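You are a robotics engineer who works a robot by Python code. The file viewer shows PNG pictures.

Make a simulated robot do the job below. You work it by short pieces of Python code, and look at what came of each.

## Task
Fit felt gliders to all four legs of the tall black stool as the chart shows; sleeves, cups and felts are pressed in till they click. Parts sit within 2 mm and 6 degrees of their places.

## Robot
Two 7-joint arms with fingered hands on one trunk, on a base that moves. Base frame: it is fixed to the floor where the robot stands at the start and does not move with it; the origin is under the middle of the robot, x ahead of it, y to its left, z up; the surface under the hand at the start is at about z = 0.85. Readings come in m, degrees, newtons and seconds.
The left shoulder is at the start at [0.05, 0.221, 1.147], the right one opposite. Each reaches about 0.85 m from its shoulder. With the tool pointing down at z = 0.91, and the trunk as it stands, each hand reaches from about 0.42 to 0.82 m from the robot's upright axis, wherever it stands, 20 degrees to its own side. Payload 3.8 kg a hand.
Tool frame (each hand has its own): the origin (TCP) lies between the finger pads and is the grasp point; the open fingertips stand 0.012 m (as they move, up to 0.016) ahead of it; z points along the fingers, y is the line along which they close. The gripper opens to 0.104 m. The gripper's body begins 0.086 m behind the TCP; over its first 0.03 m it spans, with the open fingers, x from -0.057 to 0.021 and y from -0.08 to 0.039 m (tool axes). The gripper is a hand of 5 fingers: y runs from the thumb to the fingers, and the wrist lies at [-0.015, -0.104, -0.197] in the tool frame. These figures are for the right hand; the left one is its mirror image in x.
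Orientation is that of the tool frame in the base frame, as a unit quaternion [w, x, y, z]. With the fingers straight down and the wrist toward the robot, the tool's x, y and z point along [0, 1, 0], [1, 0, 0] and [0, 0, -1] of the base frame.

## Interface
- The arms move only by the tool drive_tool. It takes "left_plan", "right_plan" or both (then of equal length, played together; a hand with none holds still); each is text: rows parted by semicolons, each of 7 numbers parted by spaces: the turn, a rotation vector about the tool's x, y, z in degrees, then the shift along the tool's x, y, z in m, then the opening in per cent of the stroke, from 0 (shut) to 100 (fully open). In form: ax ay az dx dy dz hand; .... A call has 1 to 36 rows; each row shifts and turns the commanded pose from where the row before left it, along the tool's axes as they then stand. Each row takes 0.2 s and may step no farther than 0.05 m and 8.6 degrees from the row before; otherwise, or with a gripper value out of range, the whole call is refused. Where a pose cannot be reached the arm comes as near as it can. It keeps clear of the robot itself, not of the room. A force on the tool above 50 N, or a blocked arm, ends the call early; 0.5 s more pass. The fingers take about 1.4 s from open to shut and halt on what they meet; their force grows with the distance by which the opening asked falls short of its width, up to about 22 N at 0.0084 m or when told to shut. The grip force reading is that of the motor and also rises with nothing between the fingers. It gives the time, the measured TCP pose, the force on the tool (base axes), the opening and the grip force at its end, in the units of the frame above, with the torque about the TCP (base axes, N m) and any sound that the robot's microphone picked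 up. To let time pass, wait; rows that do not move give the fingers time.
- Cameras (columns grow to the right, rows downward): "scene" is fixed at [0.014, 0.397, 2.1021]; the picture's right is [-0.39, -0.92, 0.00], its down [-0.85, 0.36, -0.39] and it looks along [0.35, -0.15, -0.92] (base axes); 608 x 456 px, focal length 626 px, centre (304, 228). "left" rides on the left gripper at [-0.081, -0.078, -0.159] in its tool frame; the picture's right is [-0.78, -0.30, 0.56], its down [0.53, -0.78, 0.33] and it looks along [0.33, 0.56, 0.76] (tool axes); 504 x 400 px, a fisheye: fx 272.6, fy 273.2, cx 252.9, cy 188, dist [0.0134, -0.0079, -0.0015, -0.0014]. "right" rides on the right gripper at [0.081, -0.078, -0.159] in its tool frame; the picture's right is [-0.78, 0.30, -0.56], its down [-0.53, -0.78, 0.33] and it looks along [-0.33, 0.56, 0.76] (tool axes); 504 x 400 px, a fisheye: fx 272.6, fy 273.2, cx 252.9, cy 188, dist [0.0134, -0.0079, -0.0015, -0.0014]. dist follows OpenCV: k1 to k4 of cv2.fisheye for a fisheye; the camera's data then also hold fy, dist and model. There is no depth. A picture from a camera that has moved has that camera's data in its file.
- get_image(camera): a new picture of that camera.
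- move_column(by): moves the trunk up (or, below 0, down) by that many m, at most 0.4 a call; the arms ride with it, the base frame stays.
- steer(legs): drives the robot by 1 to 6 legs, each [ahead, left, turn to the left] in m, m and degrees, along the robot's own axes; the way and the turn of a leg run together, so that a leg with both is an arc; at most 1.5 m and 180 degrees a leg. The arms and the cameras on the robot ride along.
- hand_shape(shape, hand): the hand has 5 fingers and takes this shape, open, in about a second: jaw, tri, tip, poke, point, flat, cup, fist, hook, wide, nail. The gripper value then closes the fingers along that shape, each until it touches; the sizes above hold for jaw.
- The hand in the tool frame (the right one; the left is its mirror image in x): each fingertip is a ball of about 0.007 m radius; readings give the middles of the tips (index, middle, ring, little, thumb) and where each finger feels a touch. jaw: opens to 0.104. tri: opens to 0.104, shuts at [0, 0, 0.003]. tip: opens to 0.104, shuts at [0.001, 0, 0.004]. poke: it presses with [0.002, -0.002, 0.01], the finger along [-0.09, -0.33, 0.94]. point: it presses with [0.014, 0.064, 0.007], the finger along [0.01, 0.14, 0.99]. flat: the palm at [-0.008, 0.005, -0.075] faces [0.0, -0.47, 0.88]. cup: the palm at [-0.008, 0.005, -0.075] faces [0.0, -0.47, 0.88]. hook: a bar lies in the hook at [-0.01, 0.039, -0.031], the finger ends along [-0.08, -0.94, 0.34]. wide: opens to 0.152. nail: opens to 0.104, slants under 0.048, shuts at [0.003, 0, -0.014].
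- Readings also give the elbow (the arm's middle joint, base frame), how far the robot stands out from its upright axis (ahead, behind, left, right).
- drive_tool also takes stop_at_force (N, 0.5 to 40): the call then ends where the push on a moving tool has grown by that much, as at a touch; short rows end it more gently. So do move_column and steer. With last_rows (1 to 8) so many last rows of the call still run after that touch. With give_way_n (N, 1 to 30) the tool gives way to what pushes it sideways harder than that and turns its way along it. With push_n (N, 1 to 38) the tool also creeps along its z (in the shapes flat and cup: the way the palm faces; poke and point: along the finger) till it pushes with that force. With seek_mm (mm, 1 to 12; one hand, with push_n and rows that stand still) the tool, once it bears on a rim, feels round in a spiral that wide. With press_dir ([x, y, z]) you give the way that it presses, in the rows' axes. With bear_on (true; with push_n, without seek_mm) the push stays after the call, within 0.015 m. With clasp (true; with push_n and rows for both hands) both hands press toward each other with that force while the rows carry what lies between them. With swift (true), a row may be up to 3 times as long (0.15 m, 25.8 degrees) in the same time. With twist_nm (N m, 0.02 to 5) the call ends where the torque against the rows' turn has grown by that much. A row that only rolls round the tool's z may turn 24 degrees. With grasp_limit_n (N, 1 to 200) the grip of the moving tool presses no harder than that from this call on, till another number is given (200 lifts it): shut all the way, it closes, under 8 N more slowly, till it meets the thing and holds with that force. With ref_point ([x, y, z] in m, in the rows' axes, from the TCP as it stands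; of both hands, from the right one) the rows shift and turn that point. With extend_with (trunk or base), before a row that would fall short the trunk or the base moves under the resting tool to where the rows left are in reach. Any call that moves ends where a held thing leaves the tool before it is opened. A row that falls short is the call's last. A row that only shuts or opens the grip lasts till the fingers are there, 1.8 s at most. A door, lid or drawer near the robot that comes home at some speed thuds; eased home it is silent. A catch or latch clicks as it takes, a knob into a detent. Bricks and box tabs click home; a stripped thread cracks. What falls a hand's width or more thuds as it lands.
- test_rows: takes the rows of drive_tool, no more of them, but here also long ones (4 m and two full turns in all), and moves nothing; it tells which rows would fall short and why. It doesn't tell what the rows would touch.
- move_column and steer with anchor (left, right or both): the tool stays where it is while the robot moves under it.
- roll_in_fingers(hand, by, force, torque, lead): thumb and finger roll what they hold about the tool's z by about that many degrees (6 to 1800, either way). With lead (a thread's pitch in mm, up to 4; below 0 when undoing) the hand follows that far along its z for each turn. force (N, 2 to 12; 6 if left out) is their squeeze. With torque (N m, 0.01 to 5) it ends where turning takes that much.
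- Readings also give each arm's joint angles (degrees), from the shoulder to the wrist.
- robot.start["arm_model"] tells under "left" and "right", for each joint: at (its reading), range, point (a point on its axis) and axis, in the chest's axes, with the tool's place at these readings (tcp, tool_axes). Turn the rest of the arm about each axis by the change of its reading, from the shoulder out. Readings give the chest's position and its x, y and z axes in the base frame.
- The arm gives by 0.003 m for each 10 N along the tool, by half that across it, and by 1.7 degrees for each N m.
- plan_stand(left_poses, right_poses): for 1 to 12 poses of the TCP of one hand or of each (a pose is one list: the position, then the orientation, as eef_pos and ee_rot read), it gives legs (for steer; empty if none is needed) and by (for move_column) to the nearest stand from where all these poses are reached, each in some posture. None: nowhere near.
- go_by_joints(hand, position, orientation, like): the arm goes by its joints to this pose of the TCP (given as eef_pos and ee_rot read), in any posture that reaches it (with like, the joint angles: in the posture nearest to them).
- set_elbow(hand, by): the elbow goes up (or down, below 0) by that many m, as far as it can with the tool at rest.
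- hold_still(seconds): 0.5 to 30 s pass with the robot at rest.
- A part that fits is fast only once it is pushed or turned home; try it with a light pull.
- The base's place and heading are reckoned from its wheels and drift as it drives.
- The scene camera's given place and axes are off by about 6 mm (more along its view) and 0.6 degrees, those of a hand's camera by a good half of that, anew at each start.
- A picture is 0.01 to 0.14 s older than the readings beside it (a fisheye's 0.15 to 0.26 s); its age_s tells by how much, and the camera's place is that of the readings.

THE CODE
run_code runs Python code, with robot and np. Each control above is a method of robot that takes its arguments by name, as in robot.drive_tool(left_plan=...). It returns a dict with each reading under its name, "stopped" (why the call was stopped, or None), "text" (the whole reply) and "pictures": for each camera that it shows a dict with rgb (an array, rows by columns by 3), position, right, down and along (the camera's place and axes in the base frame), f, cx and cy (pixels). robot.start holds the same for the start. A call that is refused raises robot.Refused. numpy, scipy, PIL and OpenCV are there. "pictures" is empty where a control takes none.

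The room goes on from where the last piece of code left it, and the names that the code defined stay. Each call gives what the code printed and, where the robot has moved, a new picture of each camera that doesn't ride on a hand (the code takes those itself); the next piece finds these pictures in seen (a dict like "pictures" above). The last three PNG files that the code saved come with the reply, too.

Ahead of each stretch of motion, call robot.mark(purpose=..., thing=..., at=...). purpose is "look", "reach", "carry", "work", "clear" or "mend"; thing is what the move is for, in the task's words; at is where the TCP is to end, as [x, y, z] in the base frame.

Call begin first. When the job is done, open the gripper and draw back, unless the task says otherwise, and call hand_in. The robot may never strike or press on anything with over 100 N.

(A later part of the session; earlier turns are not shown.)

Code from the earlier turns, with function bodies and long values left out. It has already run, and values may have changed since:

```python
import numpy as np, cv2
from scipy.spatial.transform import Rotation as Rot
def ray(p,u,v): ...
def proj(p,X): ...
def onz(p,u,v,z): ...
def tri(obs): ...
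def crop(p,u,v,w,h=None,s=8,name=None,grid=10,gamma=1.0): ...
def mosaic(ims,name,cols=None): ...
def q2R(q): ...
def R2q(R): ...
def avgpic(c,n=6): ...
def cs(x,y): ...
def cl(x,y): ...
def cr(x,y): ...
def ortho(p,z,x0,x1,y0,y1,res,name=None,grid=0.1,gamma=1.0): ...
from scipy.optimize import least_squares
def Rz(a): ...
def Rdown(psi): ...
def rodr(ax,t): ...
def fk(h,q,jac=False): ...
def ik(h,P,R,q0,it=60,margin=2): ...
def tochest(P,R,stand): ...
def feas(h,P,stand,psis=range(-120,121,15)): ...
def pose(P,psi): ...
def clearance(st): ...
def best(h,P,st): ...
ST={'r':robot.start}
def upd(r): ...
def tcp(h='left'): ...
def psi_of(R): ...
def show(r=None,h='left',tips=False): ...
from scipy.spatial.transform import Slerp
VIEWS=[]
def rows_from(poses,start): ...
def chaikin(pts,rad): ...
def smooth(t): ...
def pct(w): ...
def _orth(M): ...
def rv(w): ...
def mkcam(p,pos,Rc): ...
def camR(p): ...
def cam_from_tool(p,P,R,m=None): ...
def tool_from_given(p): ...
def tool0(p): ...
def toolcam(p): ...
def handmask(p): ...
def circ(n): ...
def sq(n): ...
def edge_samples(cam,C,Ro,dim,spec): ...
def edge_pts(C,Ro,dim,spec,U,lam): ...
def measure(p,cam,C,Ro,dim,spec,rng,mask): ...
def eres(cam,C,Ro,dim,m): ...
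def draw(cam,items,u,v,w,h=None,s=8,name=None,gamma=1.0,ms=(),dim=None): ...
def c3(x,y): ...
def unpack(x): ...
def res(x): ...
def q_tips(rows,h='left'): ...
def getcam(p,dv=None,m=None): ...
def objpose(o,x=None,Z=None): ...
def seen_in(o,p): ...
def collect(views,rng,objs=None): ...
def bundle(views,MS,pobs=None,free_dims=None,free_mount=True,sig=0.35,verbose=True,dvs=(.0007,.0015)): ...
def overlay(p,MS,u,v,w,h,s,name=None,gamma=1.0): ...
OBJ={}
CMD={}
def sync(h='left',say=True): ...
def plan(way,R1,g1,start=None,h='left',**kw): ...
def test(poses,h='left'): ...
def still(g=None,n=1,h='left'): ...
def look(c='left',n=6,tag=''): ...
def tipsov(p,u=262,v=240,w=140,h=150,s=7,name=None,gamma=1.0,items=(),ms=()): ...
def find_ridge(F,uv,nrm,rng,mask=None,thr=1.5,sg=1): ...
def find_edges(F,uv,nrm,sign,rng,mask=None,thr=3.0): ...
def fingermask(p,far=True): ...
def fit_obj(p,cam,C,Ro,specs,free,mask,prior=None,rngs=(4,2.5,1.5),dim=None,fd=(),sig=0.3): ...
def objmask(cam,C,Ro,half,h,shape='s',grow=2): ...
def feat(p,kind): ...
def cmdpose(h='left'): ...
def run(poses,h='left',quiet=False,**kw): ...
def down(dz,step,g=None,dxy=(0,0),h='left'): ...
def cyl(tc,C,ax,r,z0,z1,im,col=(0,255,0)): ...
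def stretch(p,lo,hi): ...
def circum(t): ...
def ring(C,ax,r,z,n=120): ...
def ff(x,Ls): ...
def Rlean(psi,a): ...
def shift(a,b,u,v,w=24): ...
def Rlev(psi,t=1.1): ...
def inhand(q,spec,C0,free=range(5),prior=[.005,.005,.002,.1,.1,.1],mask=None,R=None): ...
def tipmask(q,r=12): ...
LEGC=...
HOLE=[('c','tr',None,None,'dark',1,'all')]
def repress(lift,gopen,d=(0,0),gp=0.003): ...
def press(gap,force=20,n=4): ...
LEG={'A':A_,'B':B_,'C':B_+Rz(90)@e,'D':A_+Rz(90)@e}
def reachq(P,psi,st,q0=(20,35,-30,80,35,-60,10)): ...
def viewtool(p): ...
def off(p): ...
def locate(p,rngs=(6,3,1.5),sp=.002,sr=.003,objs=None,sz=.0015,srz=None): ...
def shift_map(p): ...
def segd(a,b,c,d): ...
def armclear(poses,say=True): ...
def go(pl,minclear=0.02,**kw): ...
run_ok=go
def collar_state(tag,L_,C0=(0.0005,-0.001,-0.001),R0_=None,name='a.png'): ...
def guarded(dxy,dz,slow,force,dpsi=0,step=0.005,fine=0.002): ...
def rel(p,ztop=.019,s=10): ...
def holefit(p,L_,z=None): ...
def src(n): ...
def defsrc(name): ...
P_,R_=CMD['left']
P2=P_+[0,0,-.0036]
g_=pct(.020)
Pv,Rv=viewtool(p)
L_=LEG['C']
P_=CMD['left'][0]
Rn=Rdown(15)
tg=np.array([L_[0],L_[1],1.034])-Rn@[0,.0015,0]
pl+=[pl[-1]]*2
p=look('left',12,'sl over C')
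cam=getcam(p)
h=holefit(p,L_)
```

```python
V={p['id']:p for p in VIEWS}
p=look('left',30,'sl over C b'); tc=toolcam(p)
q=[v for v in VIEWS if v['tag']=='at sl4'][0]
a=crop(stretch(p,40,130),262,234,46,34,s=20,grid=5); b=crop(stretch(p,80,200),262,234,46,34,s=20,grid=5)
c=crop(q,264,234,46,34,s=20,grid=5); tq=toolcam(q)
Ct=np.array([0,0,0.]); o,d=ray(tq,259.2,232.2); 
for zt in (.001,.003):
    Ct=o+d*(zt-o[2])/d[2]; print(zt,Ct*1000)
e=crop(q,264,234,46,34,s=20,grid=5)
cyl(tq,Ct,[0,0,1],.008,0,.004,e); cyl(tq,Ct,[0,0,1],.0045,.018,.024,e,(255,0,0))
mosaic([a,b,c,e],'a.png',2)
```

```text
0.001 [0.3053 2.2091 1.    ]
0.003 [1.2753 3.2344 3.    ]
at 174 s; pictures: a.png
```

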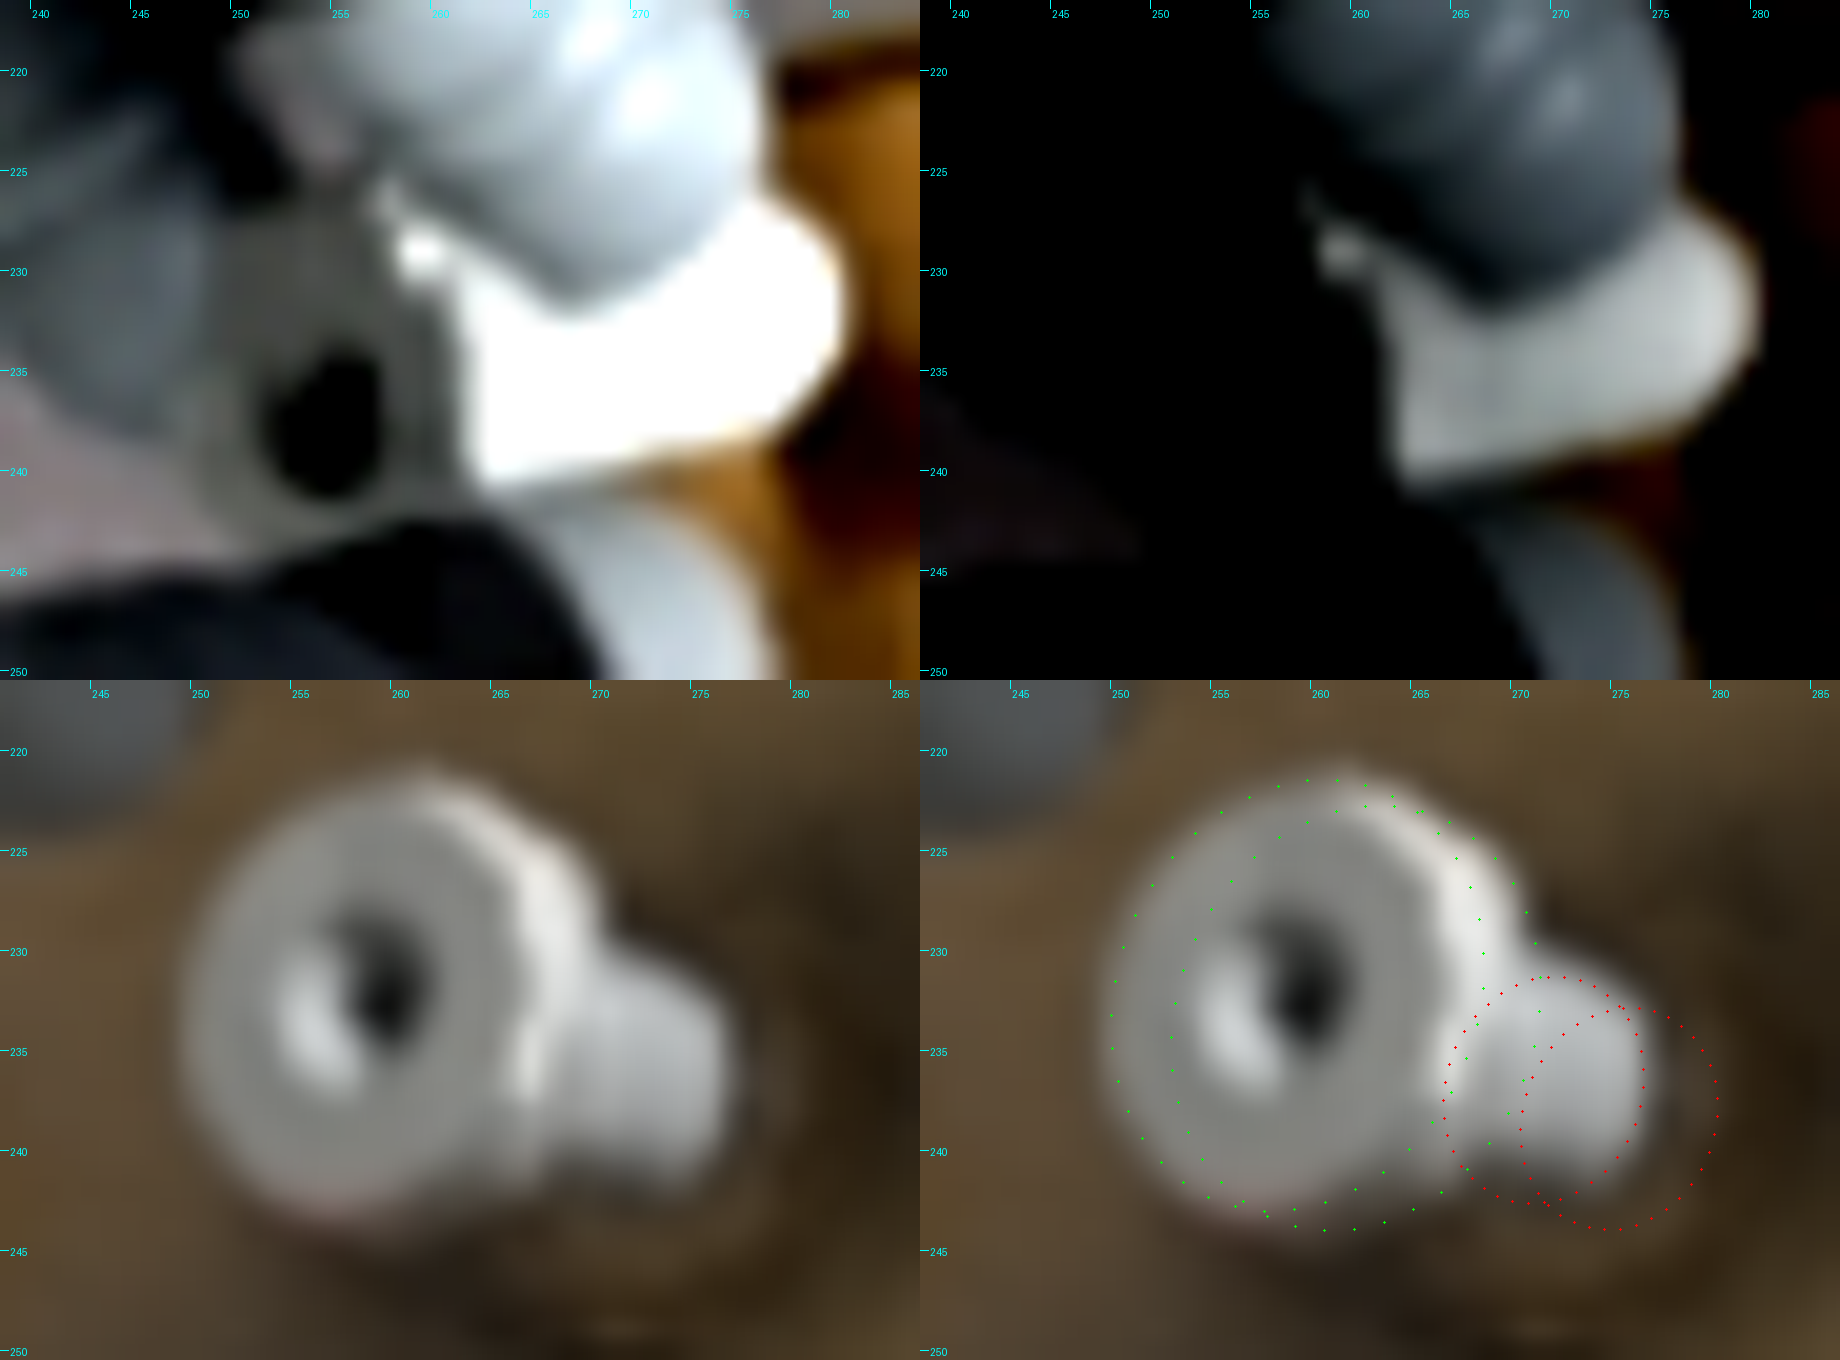

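```python
def ring2(tc,C,ax,r,z,n=240):
    e1=np.cross(ax,[0,1,0.01]); e1/=np.linalg.norm(e1); e2=np.cross(ax,e1); a=np.linspace(0,2*np.pi,n)
    return proj(tc,C+ax*z+r*(np.outer(np.cos(a),e1)+np.outer(np.sin(a),e2)))
G,rg=circum(p['tips'][[0,1,4]])
def ff(x,Ls):
    C=x[:3]/1000; ax=np.array([x[3],x[4],1.]); ax/=np.linalg.norm(ax)
    t=ring2(tc,C,ax,.0080,0); e=ring2(tc,C,ax,.0044,Ls); s=(G-C)@ax; g=(C+s*ax-G)*1000
    # lower silhouette of the shank
    lo=[ring2(tc,C,ax,.0046,z) for z in (.010,Ls)]; dirn=lo[1].mean(0)-lo[0].mean(0); dirn/=np.linalg.norm(dirn); nn=np.array([-dirn[1],dirn[0]])
    a0=lo[0][(lo[0]@nn).argmax()]
    return np.r_[(t[:,0].min()-247.3)/.6,(t[:,0].max()-261.8)/.5,(t[:,1].min()-226)/1.,(e[:,0].max()-280.6)/.4,(e[e[:,0].argmax(),1]-231.7)/.8,(proj(tc,C+ax*.002)-[255.3,237.7])/.7,((np.array([268,239.8])-a0)@nn)/.5,((np.array([276,238.3])-a0)@nn)/.5,g[:2]/1.0]
for Ls in (.022,.024,.026):
    so=least_squares(ff,[3,0,0,-.2,.2],args=(Ls,)); x=so.x; ax=np.array([x[3],x[4],1.]); ax/=np.linalg.norm(ax)
    print(Ls,x[:3].round(2),np.degrees(np.arctan(x[3:])).round(1),'tip',(x[:3]+ax*Ls*1000).round(2),'cost',so.cost.round(2),so.fun.round(1))
    if Ls==.024: CT,AX=x[:3]/1000,ax
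b=crop(p,262,234,46,34,s=22,grid=5,gamma=.8); cyl(tc,CT,AX,.008,0,.004,b); cyl(tc,CT,AX,.0045,.012,.024,b,(255,0,0)); b.save('a.png')
```

```text
0.022 [ 4.04 -1.14 -2.14] [-27.8  13.9] tip [-5.97  3.55 16.88] cost 3.07 [-0.4 -0.5  0.7 -0.   0.8  1.4 -0.7 -0.8  0.9 -0.4  0.7]
0.024 [ 4.15 -1.07 -2.24] [-23.1  14.7] tip [-5.02  4.56 19.22] cost 3.82 [-1.8  0.2  0.7  0.6  0.6  0.8 -0.7 -0.8  0.8  0.1  0.9]
0.026 [ 4.19 -1.05 -2.33] [-19.1  15.5] tip [-4.06  5.55 21.43] cost 6.74 [-2.8  1.   0.6  1.   0.3  0.5 -0.7 -0.9  0.7  0.5  1. ]
at 174 s; pictures: a.png
```

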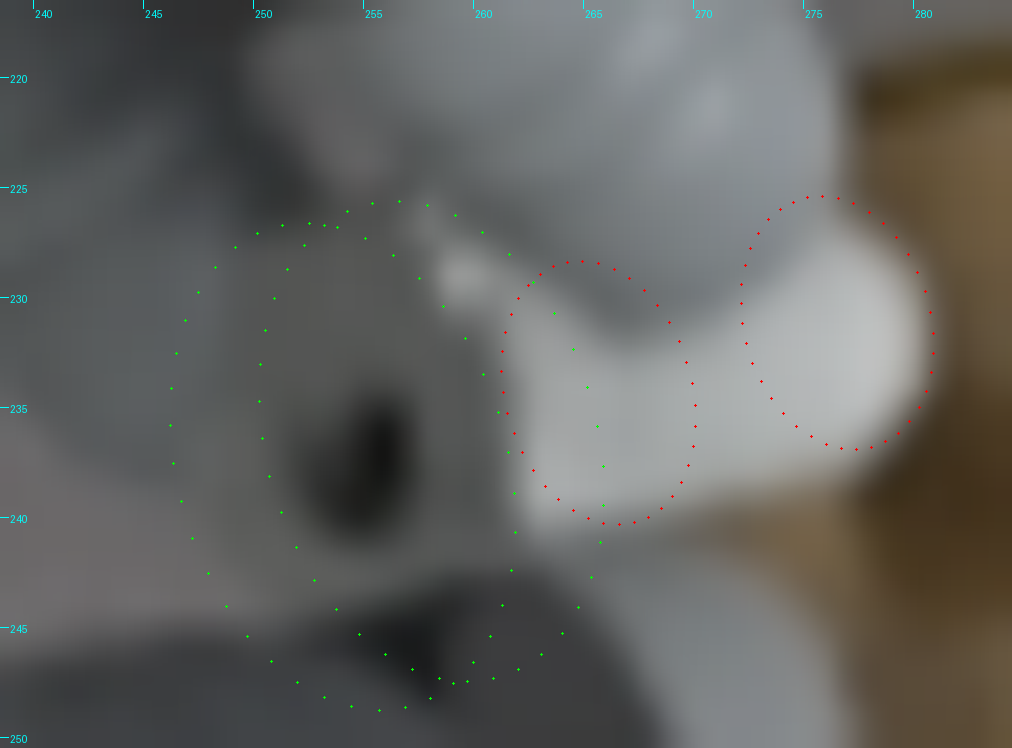

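```python
tipT=np.array([-.0053,.0042,.0187]); axT=np.array([-np.tan(np.radians(24)),np.tan(np.radians(14.5)),1.]); axT/=np.linalg.norm(axT)
aL=np.array([axT[0]*.85,axT[1]*.85,axT[2]])
H=np.array([.4722,.7937,.9985])
Rn=Rlean(15,aL); print(Rn@axT, Rn[:,2])
P_,R_=CMD['left']; o_=off(p)
tgt=H+[0,0,.0055]-Rn@tipT-o_*[.7,.7,.3]
t0=P_+R_@tipT; t1=tgt+Rn@tipT; print(t0,t1)
sl=Slerp([0,1],Rot.from_matrix([R_,Rn])); N=6
us=[.1,.28,.5,.72,.9,1.]
pl=[]
for u in us:
    Ru=sl(u).as_matrix(); pl.append((t0+(t1-t0)*[u,u,u*u]-Ru@tipT,Ru,0))
pl+=[pl[-1]]*2
print(test(pl)); armclear(pl)
```

```text
[ 0.0446 -0.0444 -0.998 ] [-0.2843  0.2828 -0.9161]
[0.476  0.789  1.0153] [0.4736 0.7939 1.0035]
every row is in reach
   arm clearance (np.float64(0.181), 'C fore', 7) end q [-20.  67.  43.  76.  51. -73. -17.] elbow [0.149 0.555 1.177]
at 174 s; pictures: scene
```

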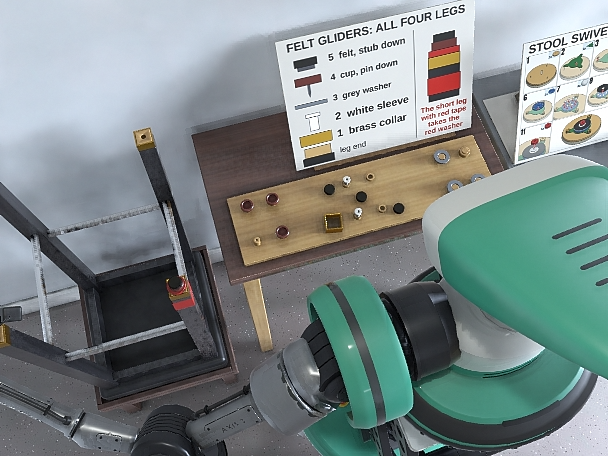

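```python
pl=[(a+[0,0,.001*min(1,(i+1)/5)],b,c) for i,(a,b,c) in enumerate(pl)]
run(pl,stop_at_force=4)
p=look('left',24,'sl near C'); print(p['P'],off(p)*1000); cam=getcam(p); tc=toolcam(p); Pv,Rv=viewtool(p)
print(p['tips'][[0,1,4]],circum(p['tips'][[0,1,4]]),ST['r'].get('left_finger_force'))
g=fit_obj(p,cam,H,Rz(-7.15),LEGC,(0,1,2),fingermask(p),rngs=(3,2,1.5),prior=[.004,.004,.002,.1,.1,.1]); print(g['C'],g['med'],g['n'])
print('tip',Pv+Rv@tipT)
im=draw(cam,[(H,Rz(-7.15),HOLE+LEGC)],272,236,70,60,15,gamma=.8); cyl(tc,CT,AX,.008,0,.004,im,(0,0,255)); cyl(tc,CT,AX,.0045,.012,.024,im,(255,0,0)); im.save('a.png')
```

```text
t 175.4 P [0.4739 0.7911 1.023 ] psi 17.16 z [-0.2854  0.2806] F [0.2, 0.1, 0.2] T [0.0, -0.01, 0.02] w 0.0056 g 6.3 stop None
    q [-19.9, 67.0, 42.6, 75.6, 51.1, -73.2, -16.7] elb [0.1515, 0.5554, 1.1761]
     left_mean force [-0.12, -0.36, -0.15]
     left_touch [[-0.0049, 0.0022, 0.0013], [0.006, 0.0068, 0.0042], None, None, [0.001, -0.0073, 0.0013]]
     right_mean force [0.19, -0.12, 0.28]
     left joints allow a turn about the tool's z of [30.0, -130.0]
[0.4739 0.7911 1.023 ] [-0.5278 -0.423  -2.0154]
[[-0.0088  0.006   0.0041]
 [ 0.0083  0.01    0.0028]
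 [ 0.0005 -0.0129  0.003 ]] (array([ 0.0017, -0.0005,  0.0033]), np.float64(0.012415863341170633)) 6.3
[0.4706 0.7926 0.9996] 0.1814756099941971 22
tip [0.4731 0.7934 1.0025]
at 175 s; pictures: scene, a.png
```

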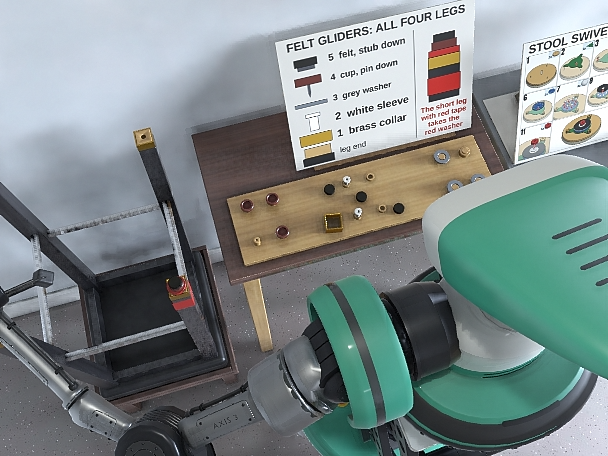

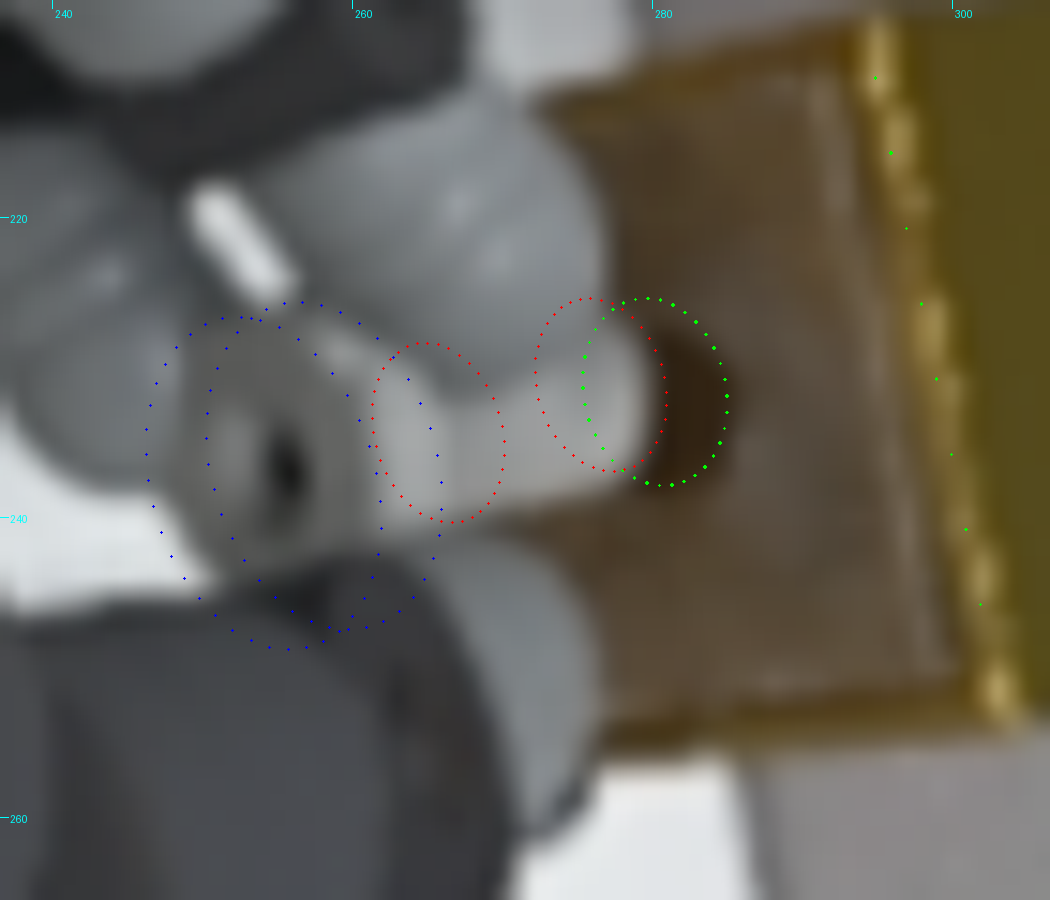

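```python
mk=fingermask(p).copy(); print(mk.dtype,mk.shape)
mk[:, :281]=True
h=fit_obj(p,cam,H,np.eye(3),HOLE,(0,1),mk,rngs=(3,2,1.5)); print(h['C'],h['med'],h['n'],proj(cam,h['C']))
b=crop(stretch(p,20,170),277,233,26,22,s=36,grid=5); cyl(cam,h['C'],[0,0,1],.0049,0,0,b); 
o,d=ray(tc,275.7,231.9); zt=tipT[2]; tipT2=o+d*(zt-o[2])/d[2]; print(tipT2*1000,proj(tc,tipT))
cyl(tc,tipT2,axT,.0044,0,-.008,b,(255,0,0)); b.save('a.png')
print('tip',Pv+Rv@tipT2,'need',(h['C']-(Pv+Rv@tipT2))*1000)
```

```text
uint8 (400, 504)
[0.4713 0.7934 0.9985] 0.23102929118635057 19 [280.6902 232.7202]
[-4.3963  4.1479 18.7   ] [276.6324 231.2752]
tip [0.4728 0.7942 1.0028] need [-1.5618 -0.8099 -4.3418]
at 175 s; pictures: a.png
```

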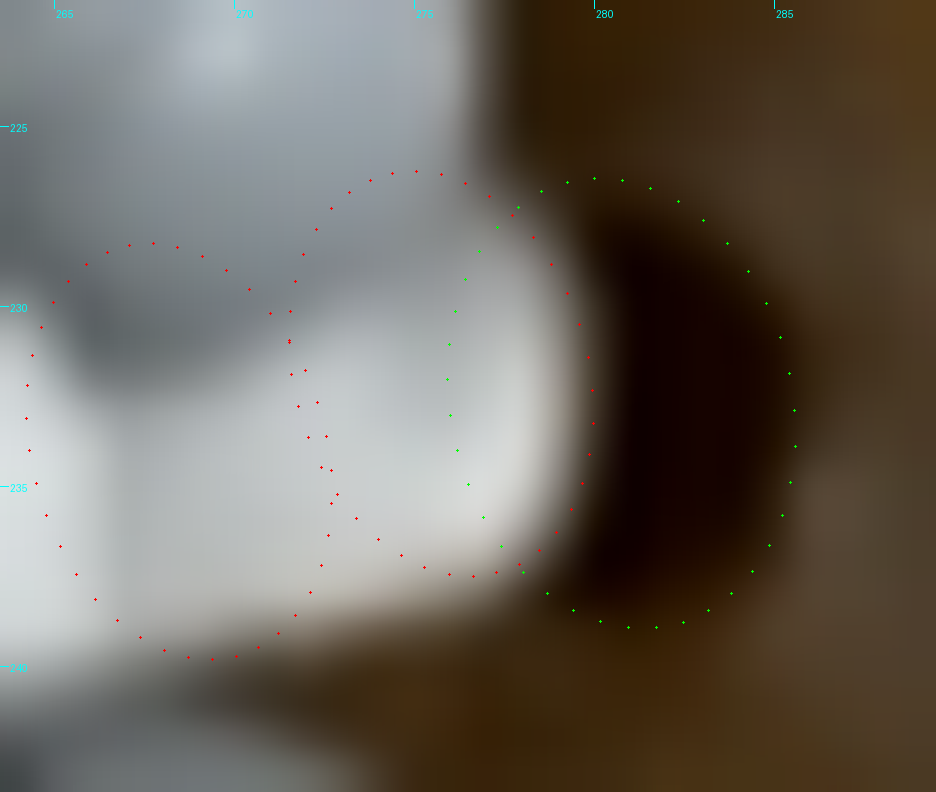

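```python
robot.mark(purpose='work',thing='white sleeve',at=[0.4727,0.7905,1.015])
P_,R_=CMD['left']; d=np.array([-.0012,-.0007,0])
pl=[(P_+d+[0,0,-z],R_,0) for z in (.001,.0025,.004,.0055,.007,.0085,.010)]
run(pl,stop_at_force=3.5)
p=look('left',20,'sl in C'); print(p['P'],off(p)*1000); cam=getcam(p); tc=toolcam(p); Pv,Rv=viewtool(p)
print(p['tips'][[0,1,4]],ST['r'].get('left_finger_force')); print('tip',Pv+Rv@tipT2,'balls',Pv+p['tips'][[0,1,4]]@Rv.T)
im=draw(cam,[(h['C'],Rz(-7.15),HOLE+LEGC)],272,236,70,60,15,gamma=.7); cyl(tc,tipT2,axT,.0044,0,-.008,im,(255,0,0)); im.save('a.png')
```

```text
t 177.3 P [0.4728 0.7922 1.014 ] psi 17.15 z [-0.2842  0.2821] F [-0.2, 0.5, 3.5] T [0.03, -0.03, 0.0] w 0.0052 g 8.6 stop None
    q [-21.5, 66.8, 42.4, 75.6, 51.7, -71.5, -16.2] elb [0.149, 0.5565, 1.1777]
     left_touch [[-0.0061, 0.003, 0.002], [0.0067, 0.0039, 0.0008], None, None, [0.0007, -0.0047, 0.0005]]
     left joints allow a turn about the tool's z of [30.0, -130.0]
[0.4728 0.7922 1.014 ] [ 0.0342  0.5042 -0.716 ]
[[-0.0077  0.0028  0.0024]
 [ 0.009   0.0066  0.0024]
 [ 0.0014 -0.0101  0.0027]] 8.6
tip [0.4722 0.7945 0.9941] balls [[0.4763 0.7865 1.0082]
 [0.4764 0.8028 1.0132]
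 [0.4622 0.7911 1.0137]]
at 177 s; pictures: scene, a.png
```

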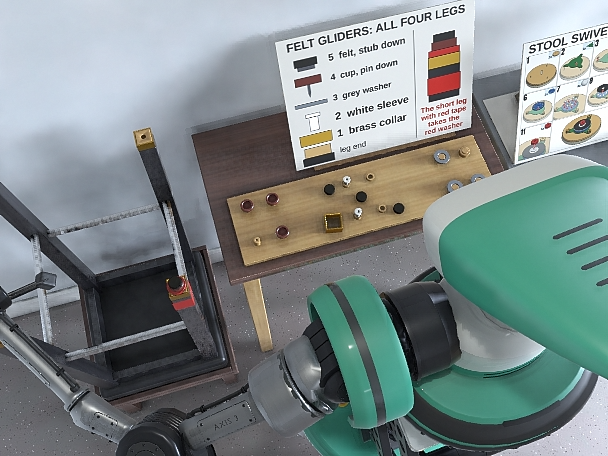

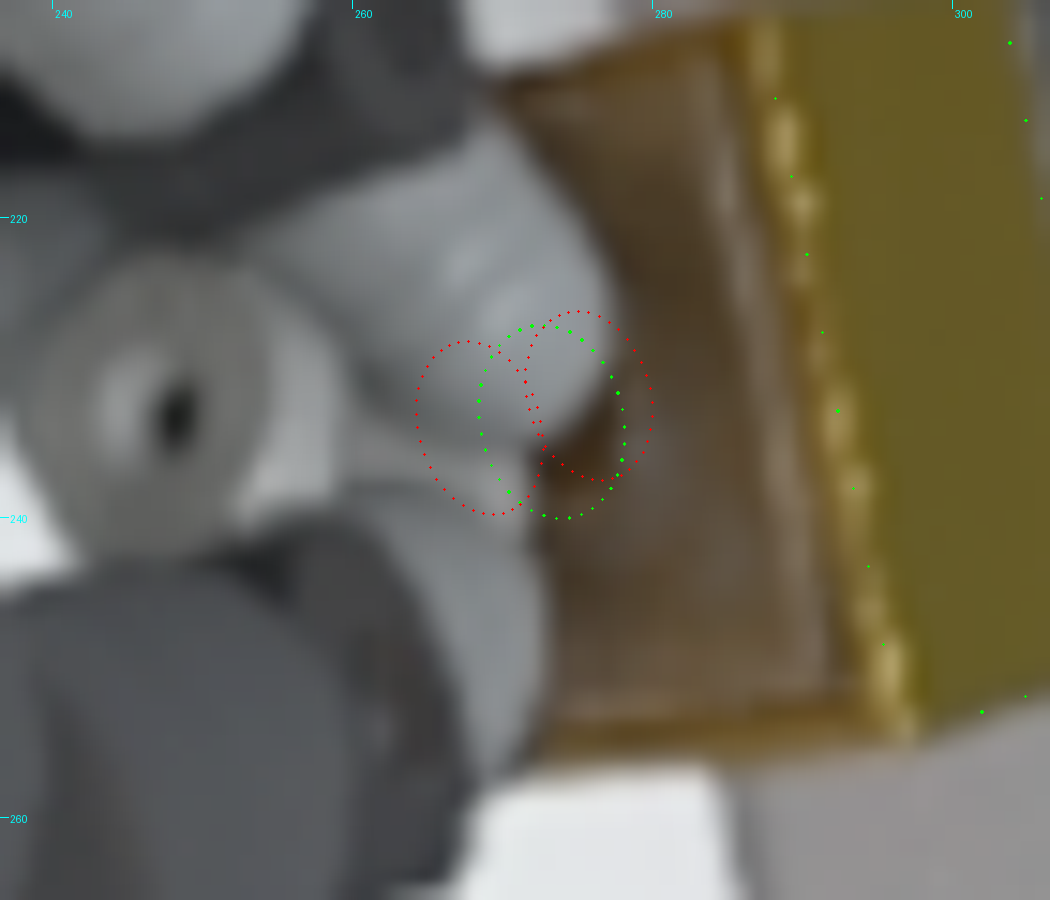

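```python
p=look('left',30,'sl rim C'); tc=toolcam(p); cam=getcam(p); Pv,Rv=viewtool(p)
G,rg=circum(p['tips'][[0,1,4]]); print(G*1000,rg)
def ff2(x,Ls,ob):
    C=x[:3]/1000; ax=np.array([x[3],x[4],1.]); ax/=np.linalg.norm(ax)
    t=ring2(tc,C,ax,.0079,0); b=ring2(tc,C,ax,.0079,.0048); e=ring2(tc,C,ax,.0042,Ls); s=(G-C)@ax; g=(C+s*ax-G)*1000
    return np.r_[(t[:,0].min()-ob['xmin'])/.7,(t[:,0].max()-ob['xmax'])/.5,(t[:,1].min()-ob['ymin'])/.5,(b[:,0].max()-ob['bmax'])/.7,(e[:,0].max()-ob['tip'][0])/.5,(e[e[:,0].argmax(),1]-ob['tip'][1])/2,(proj(tc,C+ax*.002)-ob['hole'])/.6,g[:2]/.7]
ob=dict(xmin=238.3,xmax=254.5,ymin=222.5,bmax=259,tip=(271.7,238.5),hole=(248.3,233.3))
for Ls in (.022,.024,.026):
    so=least_squares(ff2,[3,3,-10,0,0],args=(Ls,ob)); x=so.x; ax=np.array([x[3],x[4],1.]); ax/=np.linalg.norm(ax); tp=x[:3]/1000+ax*Ls
    print(Ls,x[:3].round(2),np.degrees(np.arctan(x[3:])).round(1),'tip',(tp*1000).round(2),'world',Pv+Rv@tp,'cost',so.cost.round(2),so.fun.round(1))
    if Ls==.024: CT,AX=x[:3]/1000,ax
b=crop(stretch(p,20,170),258,234,46,34,s=22,grid=5); b2=crop(stretch(p,20,170),258,234,46,34,s=22,grid=5); cyl(tc,CT,AX,.008,0,.0046,b); cyl(tc,CT,AX,.0044,.012,.024,b,(255,0,0)); cyl(cam,h['C'],[0,0,1],.0049,0,0,b,(0,0,255)); mosaic([b2,b],'a.png',1)
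```

```text
[ 1.7616 -0.1852  2.5   ] 0.00992136941545773
0.022 [  4.3    0.61 -10.72] [-10.   -3.8] tip [ 0.5  -0.81 10.91] world [0.4688 0.7953 1.004 ] cost 1.08 [-0.  -0.2 -0.8  0.5  0.1 -0.3 -0.2  1.   0.3 -0.1]
0.024 [  3.94   0.11 -11.68] [-7.2 -1. ] tip [ 0.95 -0.3  12.12] world [0.4688 0.7962 1.0029] cost 2.55 [-1.1  0.5 -0.9  0.5  0.8 -0.3 -0.7  1.   0.6  0.1]
0.026 [  3.55  -0.39 -12.61] [-4.7  1.5] tip [ 1.42  0.28 13.29] world [0.4689 0.7972 1.0019] cost 5.52 [-2.   1.2 -0.9  0.6  1.2 -0.2 -1.2  1.1  0.8  0.3]
at 177 s; pictures: a.png
```

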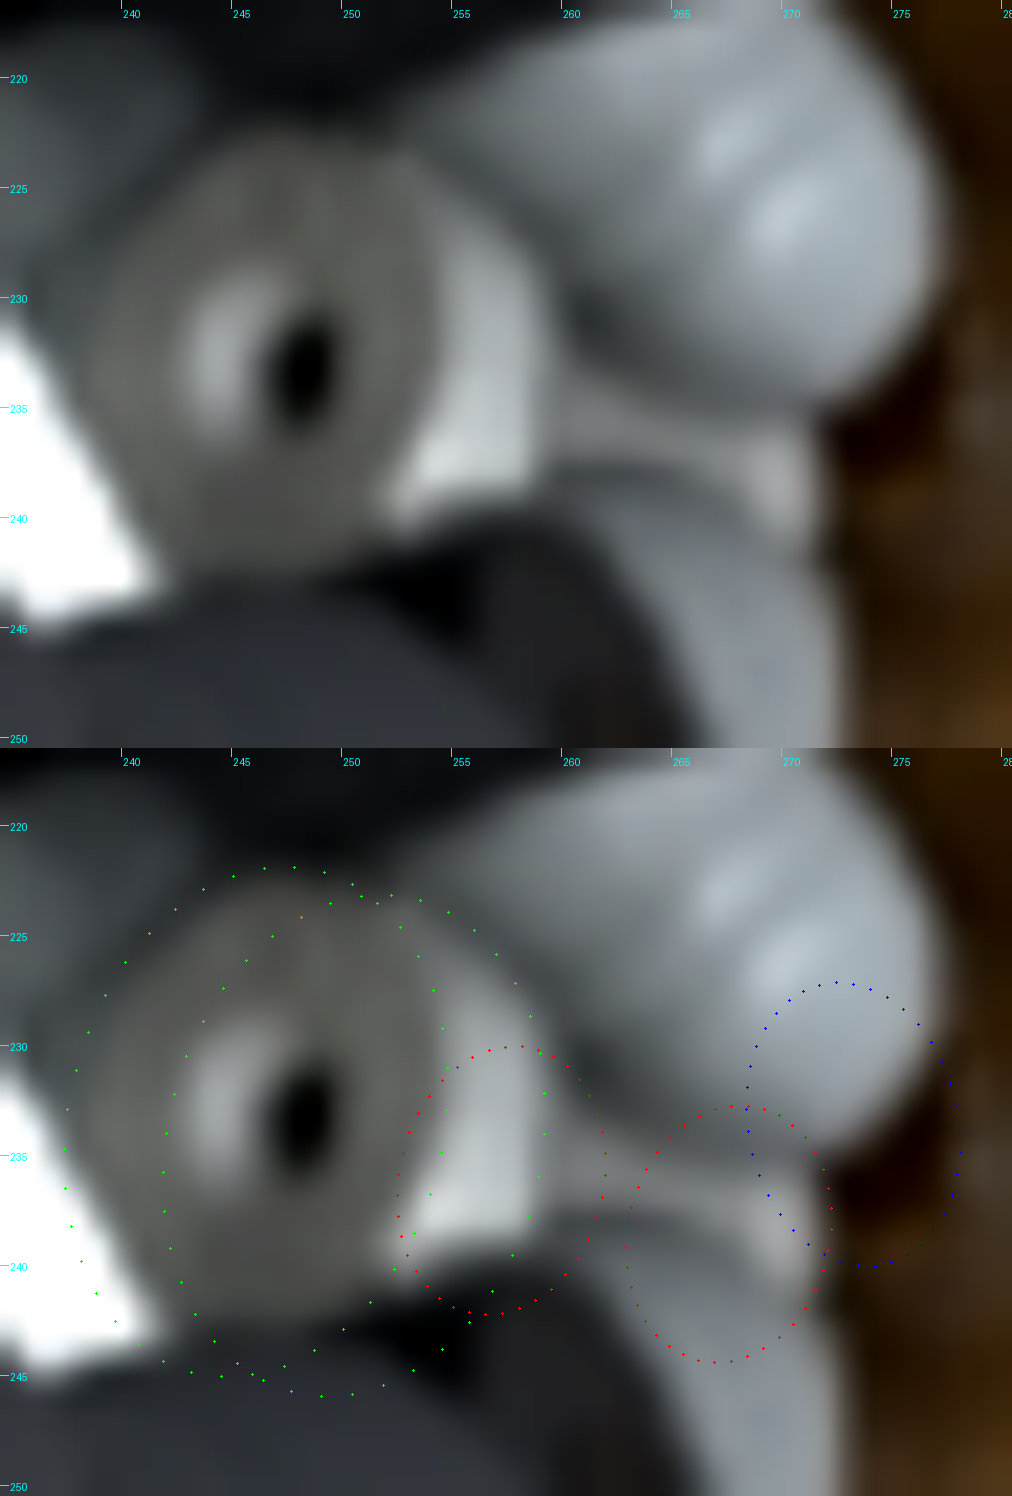

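```python
robot.mark(purpose='mend',thing='white sleeve',at=[0.4715,0.7925,1.014])
tipT=np.array([.0007,-.0004,.0120]); axT=np.array([-.14,-.03,1.]); axT/=np.linalg.norm(axT)
H=np.array([.4716,.7930,.9988])
Rn=Rlean(15,axT*[.8,.8,1]); P_,R_=CMD['left']
t0=P_+R_@tipT; t1=H+[0,0,.0045]
sl=Slerp([0,1],Rot.from_matrix([R_,Rn])); pl=[(P_+[0,0,.004],R_,0)]
t0=t0+[0,0,.004]
for u in [.15,.4,.65,.87,1.]:
    Ru=sl(u).as_matrix(); pl.append((t0+(t1-t0)*[u,u,u*u]-Ru@tipT,Ru,0))
pl+=[pl[-1]]*2
run(pl,stop_at_force=4)
p=look('left',24,'sl near C2'); print(p['P'],off(p)*1000); cam=getcam(p); tc=toolcam(p); Pv,Rv=viewtool(p)
print(p['tips'][[0,1,4]],circum(p['tips'][[0,1,4]]),ST['r'].get('left_finger_force'))
g=fit_obj(p,cam,H,Rz(-7.15),LEGC,(0,1,2),fingermask(p),rngs=(3,2,1.5),prior=[.004,.004,.002,.1,.1,.1]); print(g['C'],g['med'],g['n'])
print('tip',Pv+Rv@tipT)
im=draw(cam,[(H,Rz(-7.15),HOLE+LEGC)],272,238,76,66,14,gamma=.7); cyl(tc,CT,AX,.008,0,.004,im,(0,0,255)); cyl(tc,tipT,axT,.0044,0,0,im,(255,0,0)); im.save('a.png')
```

```text
t 179.2 P [0.4725 0.7916 1.0143] psi 15.15 z [-0.005   0.1119] F [-0.5, 0.0, 0.4] T [-0.01, -0.01, -0.01] w 0.0025 g 6.3 stop None
    q [-18.4, 56.8, 54.0, 74.4, 61.0, -68.6, -26.2] elb [0.1304, 0.5381, 1.1369]
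     left_mean force [0.14, 0.15, -0.3]
     left_touch [[-0.0038, 0.004, 0.0], [0.0062, 0.0055, 0.0019], None, None, [0.0011, -0.0051, -0.001]]
     right_mean force [-0.58, -0.3, 0.11]
     left joints allow a turn about the tool's z of [40.0, -150.0]
[0.4725 0.7916 1.0143] [-0.7163  0.0289 -1.3076]
[[-0.0085  0.0035  0.0041]
 [ 0.0096  0.0073  0.0042]
 [ 0.0014 -0.0101  0.0027]] (array([0.0016, 0.0004, 0.0037]), np.float64(0.010543967941036259)) 6.3
[0.4718 0.7937 0.9991] 0.3749739148870091 21
tip [0.4709 0.793  1.002 ]
at 179 s; pictures: scene, a.png
```

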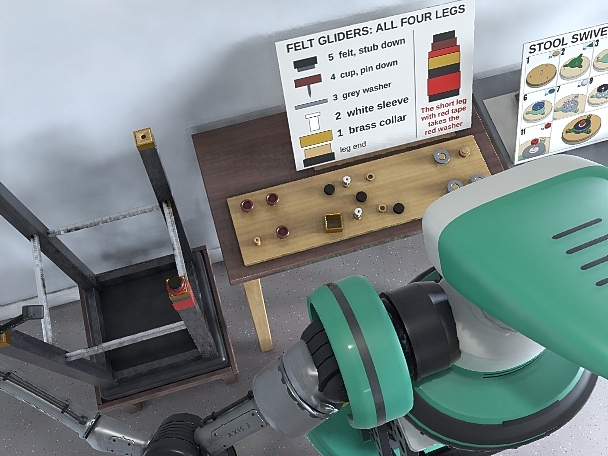

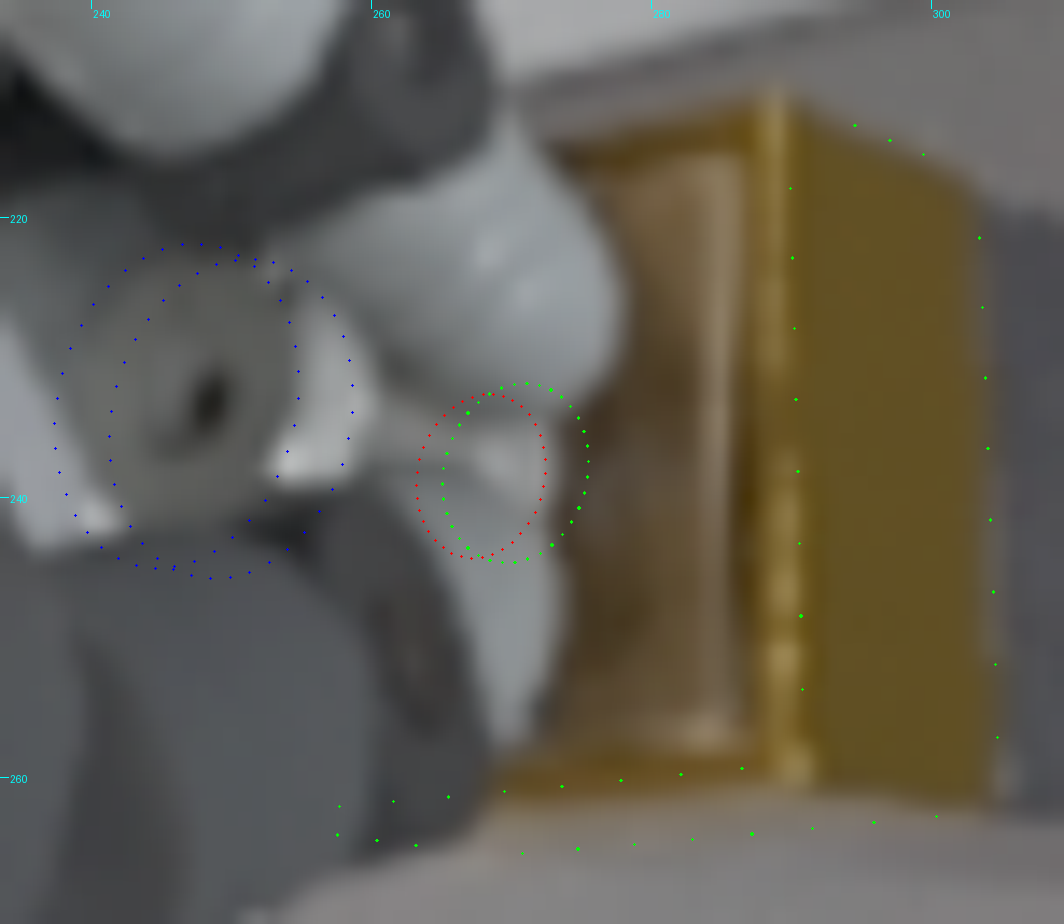

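```python
robot.mark(purpose='work',thing='white sleeve',at=[0.473,0.792,1.012])
P_,R_=CMD['left']; d=np.array([.0008,.0006,0])
pl=[(P_+d+[0,0,-z],R_,0) for z in (.001,.002,.003,.004,.005)]
run(pl,stop_at_force=2.5)
p=look('left',12,'sl in C2'); print(p['P'],off(p)*1000); cam=getcam(p); tc=toolcam(p); Pv,Rv=viewtool(p); print(p['tips'][[0,1,4]])
im1=draw(cam,[(H,Rz(-7.15),HOLE+LEGC)],272,238,76,66,12,gamma=.7); cyl(tc,tipT+[0,0,.0012],axT,.0044,0,0,im1,(255,0,0))
im1.save('a.png')
```

```text
t 180.7 P [0.4717 0.7909 1.0131] psi 15.06 z [-0.0053  0.1146] F [-2.3, -0.7, 0.1] T [0.01, 0.03, 0.01] w 0.0016 g 9.1 stop stopped in row 5 (left hand): the force on the tool changed by as much as was asked; the commanded pose now lies on the row's line, as far along as the tool got
    q [-18.2, 56.9, 53.6, 74.1, 61.0, -68.4, -26.2] elb [0.1342, 0.5409, 1.135]
     left_touch [[-0.0034, 0.0046, -0.0005], [0.005, 0.0044, 0.0005], None, None, [0.0002, -0.0053, 0.0016]]
     left joints allow a turn about the tool's z of [40.0, -150.0]
     stopped in row 5 (left hand) the force on the tool changed by as much as was asked; the commanded pose now lies on the row's line, as far along as the tool got
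   sync d [-0.2  -0.02  2.87] [-0.    0.03  0.  ]
   cmd [0.4728 0.7917 1.013 ]
[0.4717 0.7909 1.0131] [-1.5354 -0.9175 -1.0048]
[[-0.0077  0.0036  0.0024]
 [ 0.0088  0.0062  0.0023]
 [ 0.0001 -0.0098  0.003 ]]
at 181 s; pictures: scene, a.png
```

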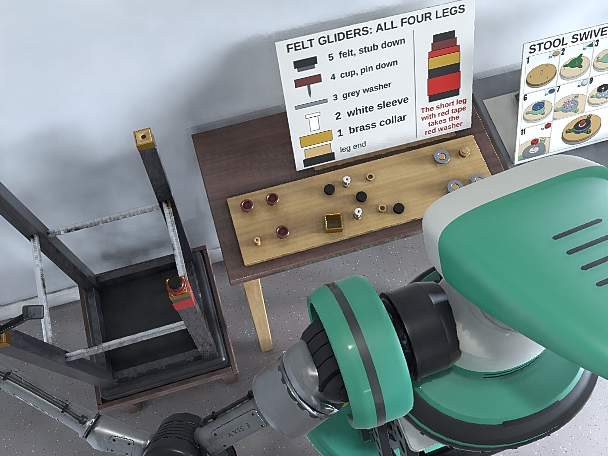

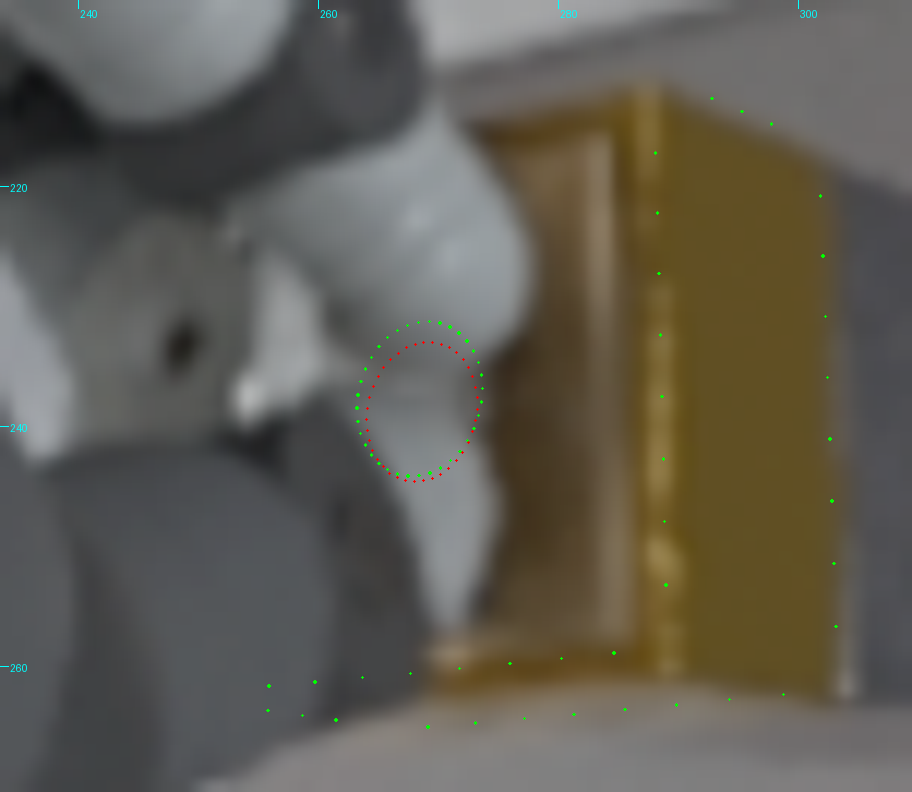

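```python
P_,R_=CMD['left']; P2=P_+[-.0008,-.0003,-.0005]
run([(P2,R_,0),(P2,R_,pct(0.009)),(P2,R_,pct(0.009))])
p=look('left',12,'sl loose C'); print(p['P'],off(p)*1000); cam=getcam(p); print(p['tips'][[0,1,4]])
im=draw(cam,[(H,Rz(-7.15),HOLE)],268,238,76,66,12,gamma=.7); cyl(cam,H,[0,0,1],.008,0.0066,.022,im,(255,0,0)); im.save('a.png')
```

```text
t 182.2 P [0.4719 0.7908 1.013 ] psi 15.05 z [-0.0037  0.1134] F [0.9, -0.3, 1.1] T [-0.01, 0.02, 0.02] w 0.0096 g 0.0 stop None
    q [-18.3, 56.8, 53.8, 74.3, 60.9, -68.4, -26.2] elb [0.1324, 0.5378, 1.1382]
     left_mean force [0.34, -0.16, 0.41]
     left_touch [None, None, None, None, [-0.0025, -0.0156, 0.0117]]
     right_mean force [-0.16, -0.28, -0.13]
     left joints allow a turn about the tool's z of [40.0, -150.0]
[0.4719 0.7908 1.013 ] [-0.6179 -0.6761 -0.5978]
[[-0.009   0.0072  0.0036]
 [ 0.0087  0.0095  0.0042]
 [-0.0003 -0.0127  0.0018]]
at 182 s; pictures: scene, a.png
```

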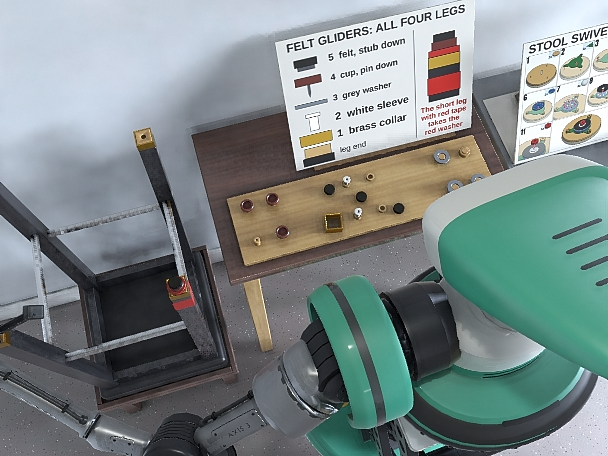

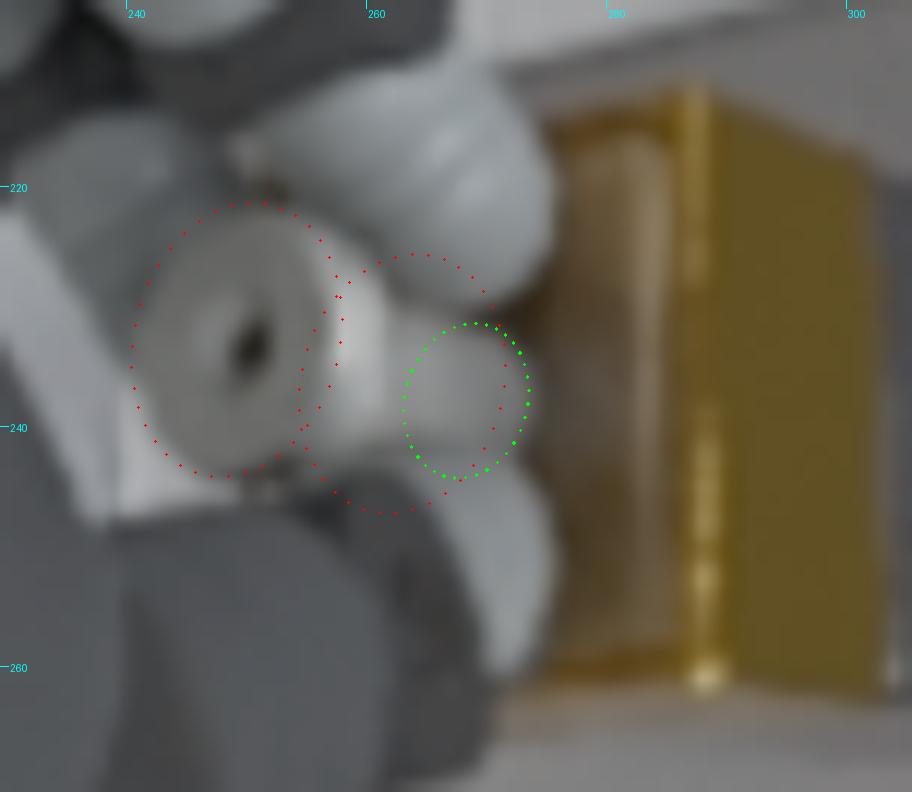

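```python
P_,R_=CMD['left']
run([(P_+[0,0,.0003],R_,pct(0.014)),(P_+[0,0,.001],R_,pct(0.019)),(P_+[0,0,.001],R_,pct(0.019))])
p=look('left',12,'sl dropped C'); print(p['P'],off(p)*1000); cam=getcam(p); print(p['tips'][[0,1,4]])
im=draw(cam,[(H,Rz(-7.15),HOLE)],268,238,76,66,12,gamma=.7); cyl(cam,H,[0,0,1],.008,0.0066,.022,im,(255,0,0)); im.save('a.png')
```

```text
t 183.7 P [0.4719 0.7904 1.0136] psi 15.05 z [-0.0037  0.1134] F [-0.6, 1.2, -0.4] T [-0.01, 0.04, -0.01] w 0.0195 g 0.0 stop None
    q [-18.2, 56.9, 53.8, 74.1, 61.0, -68.5, -26.3] elb [0.1296, 0.5369, 1.1372]
     left joints allow a turn about the tool's z of [40.0, -150.0]
[0.4719 0.7904 1.0136] [-0.4326 -0.8559 -0.4298]
[[-0.0077  0.0168  0.0039]
 [ 0.0083  0.0169  0.004 ]
 [ 0.0003 -0.0181  0.0035]]
at 184 s; pictures: scene, a.png
```

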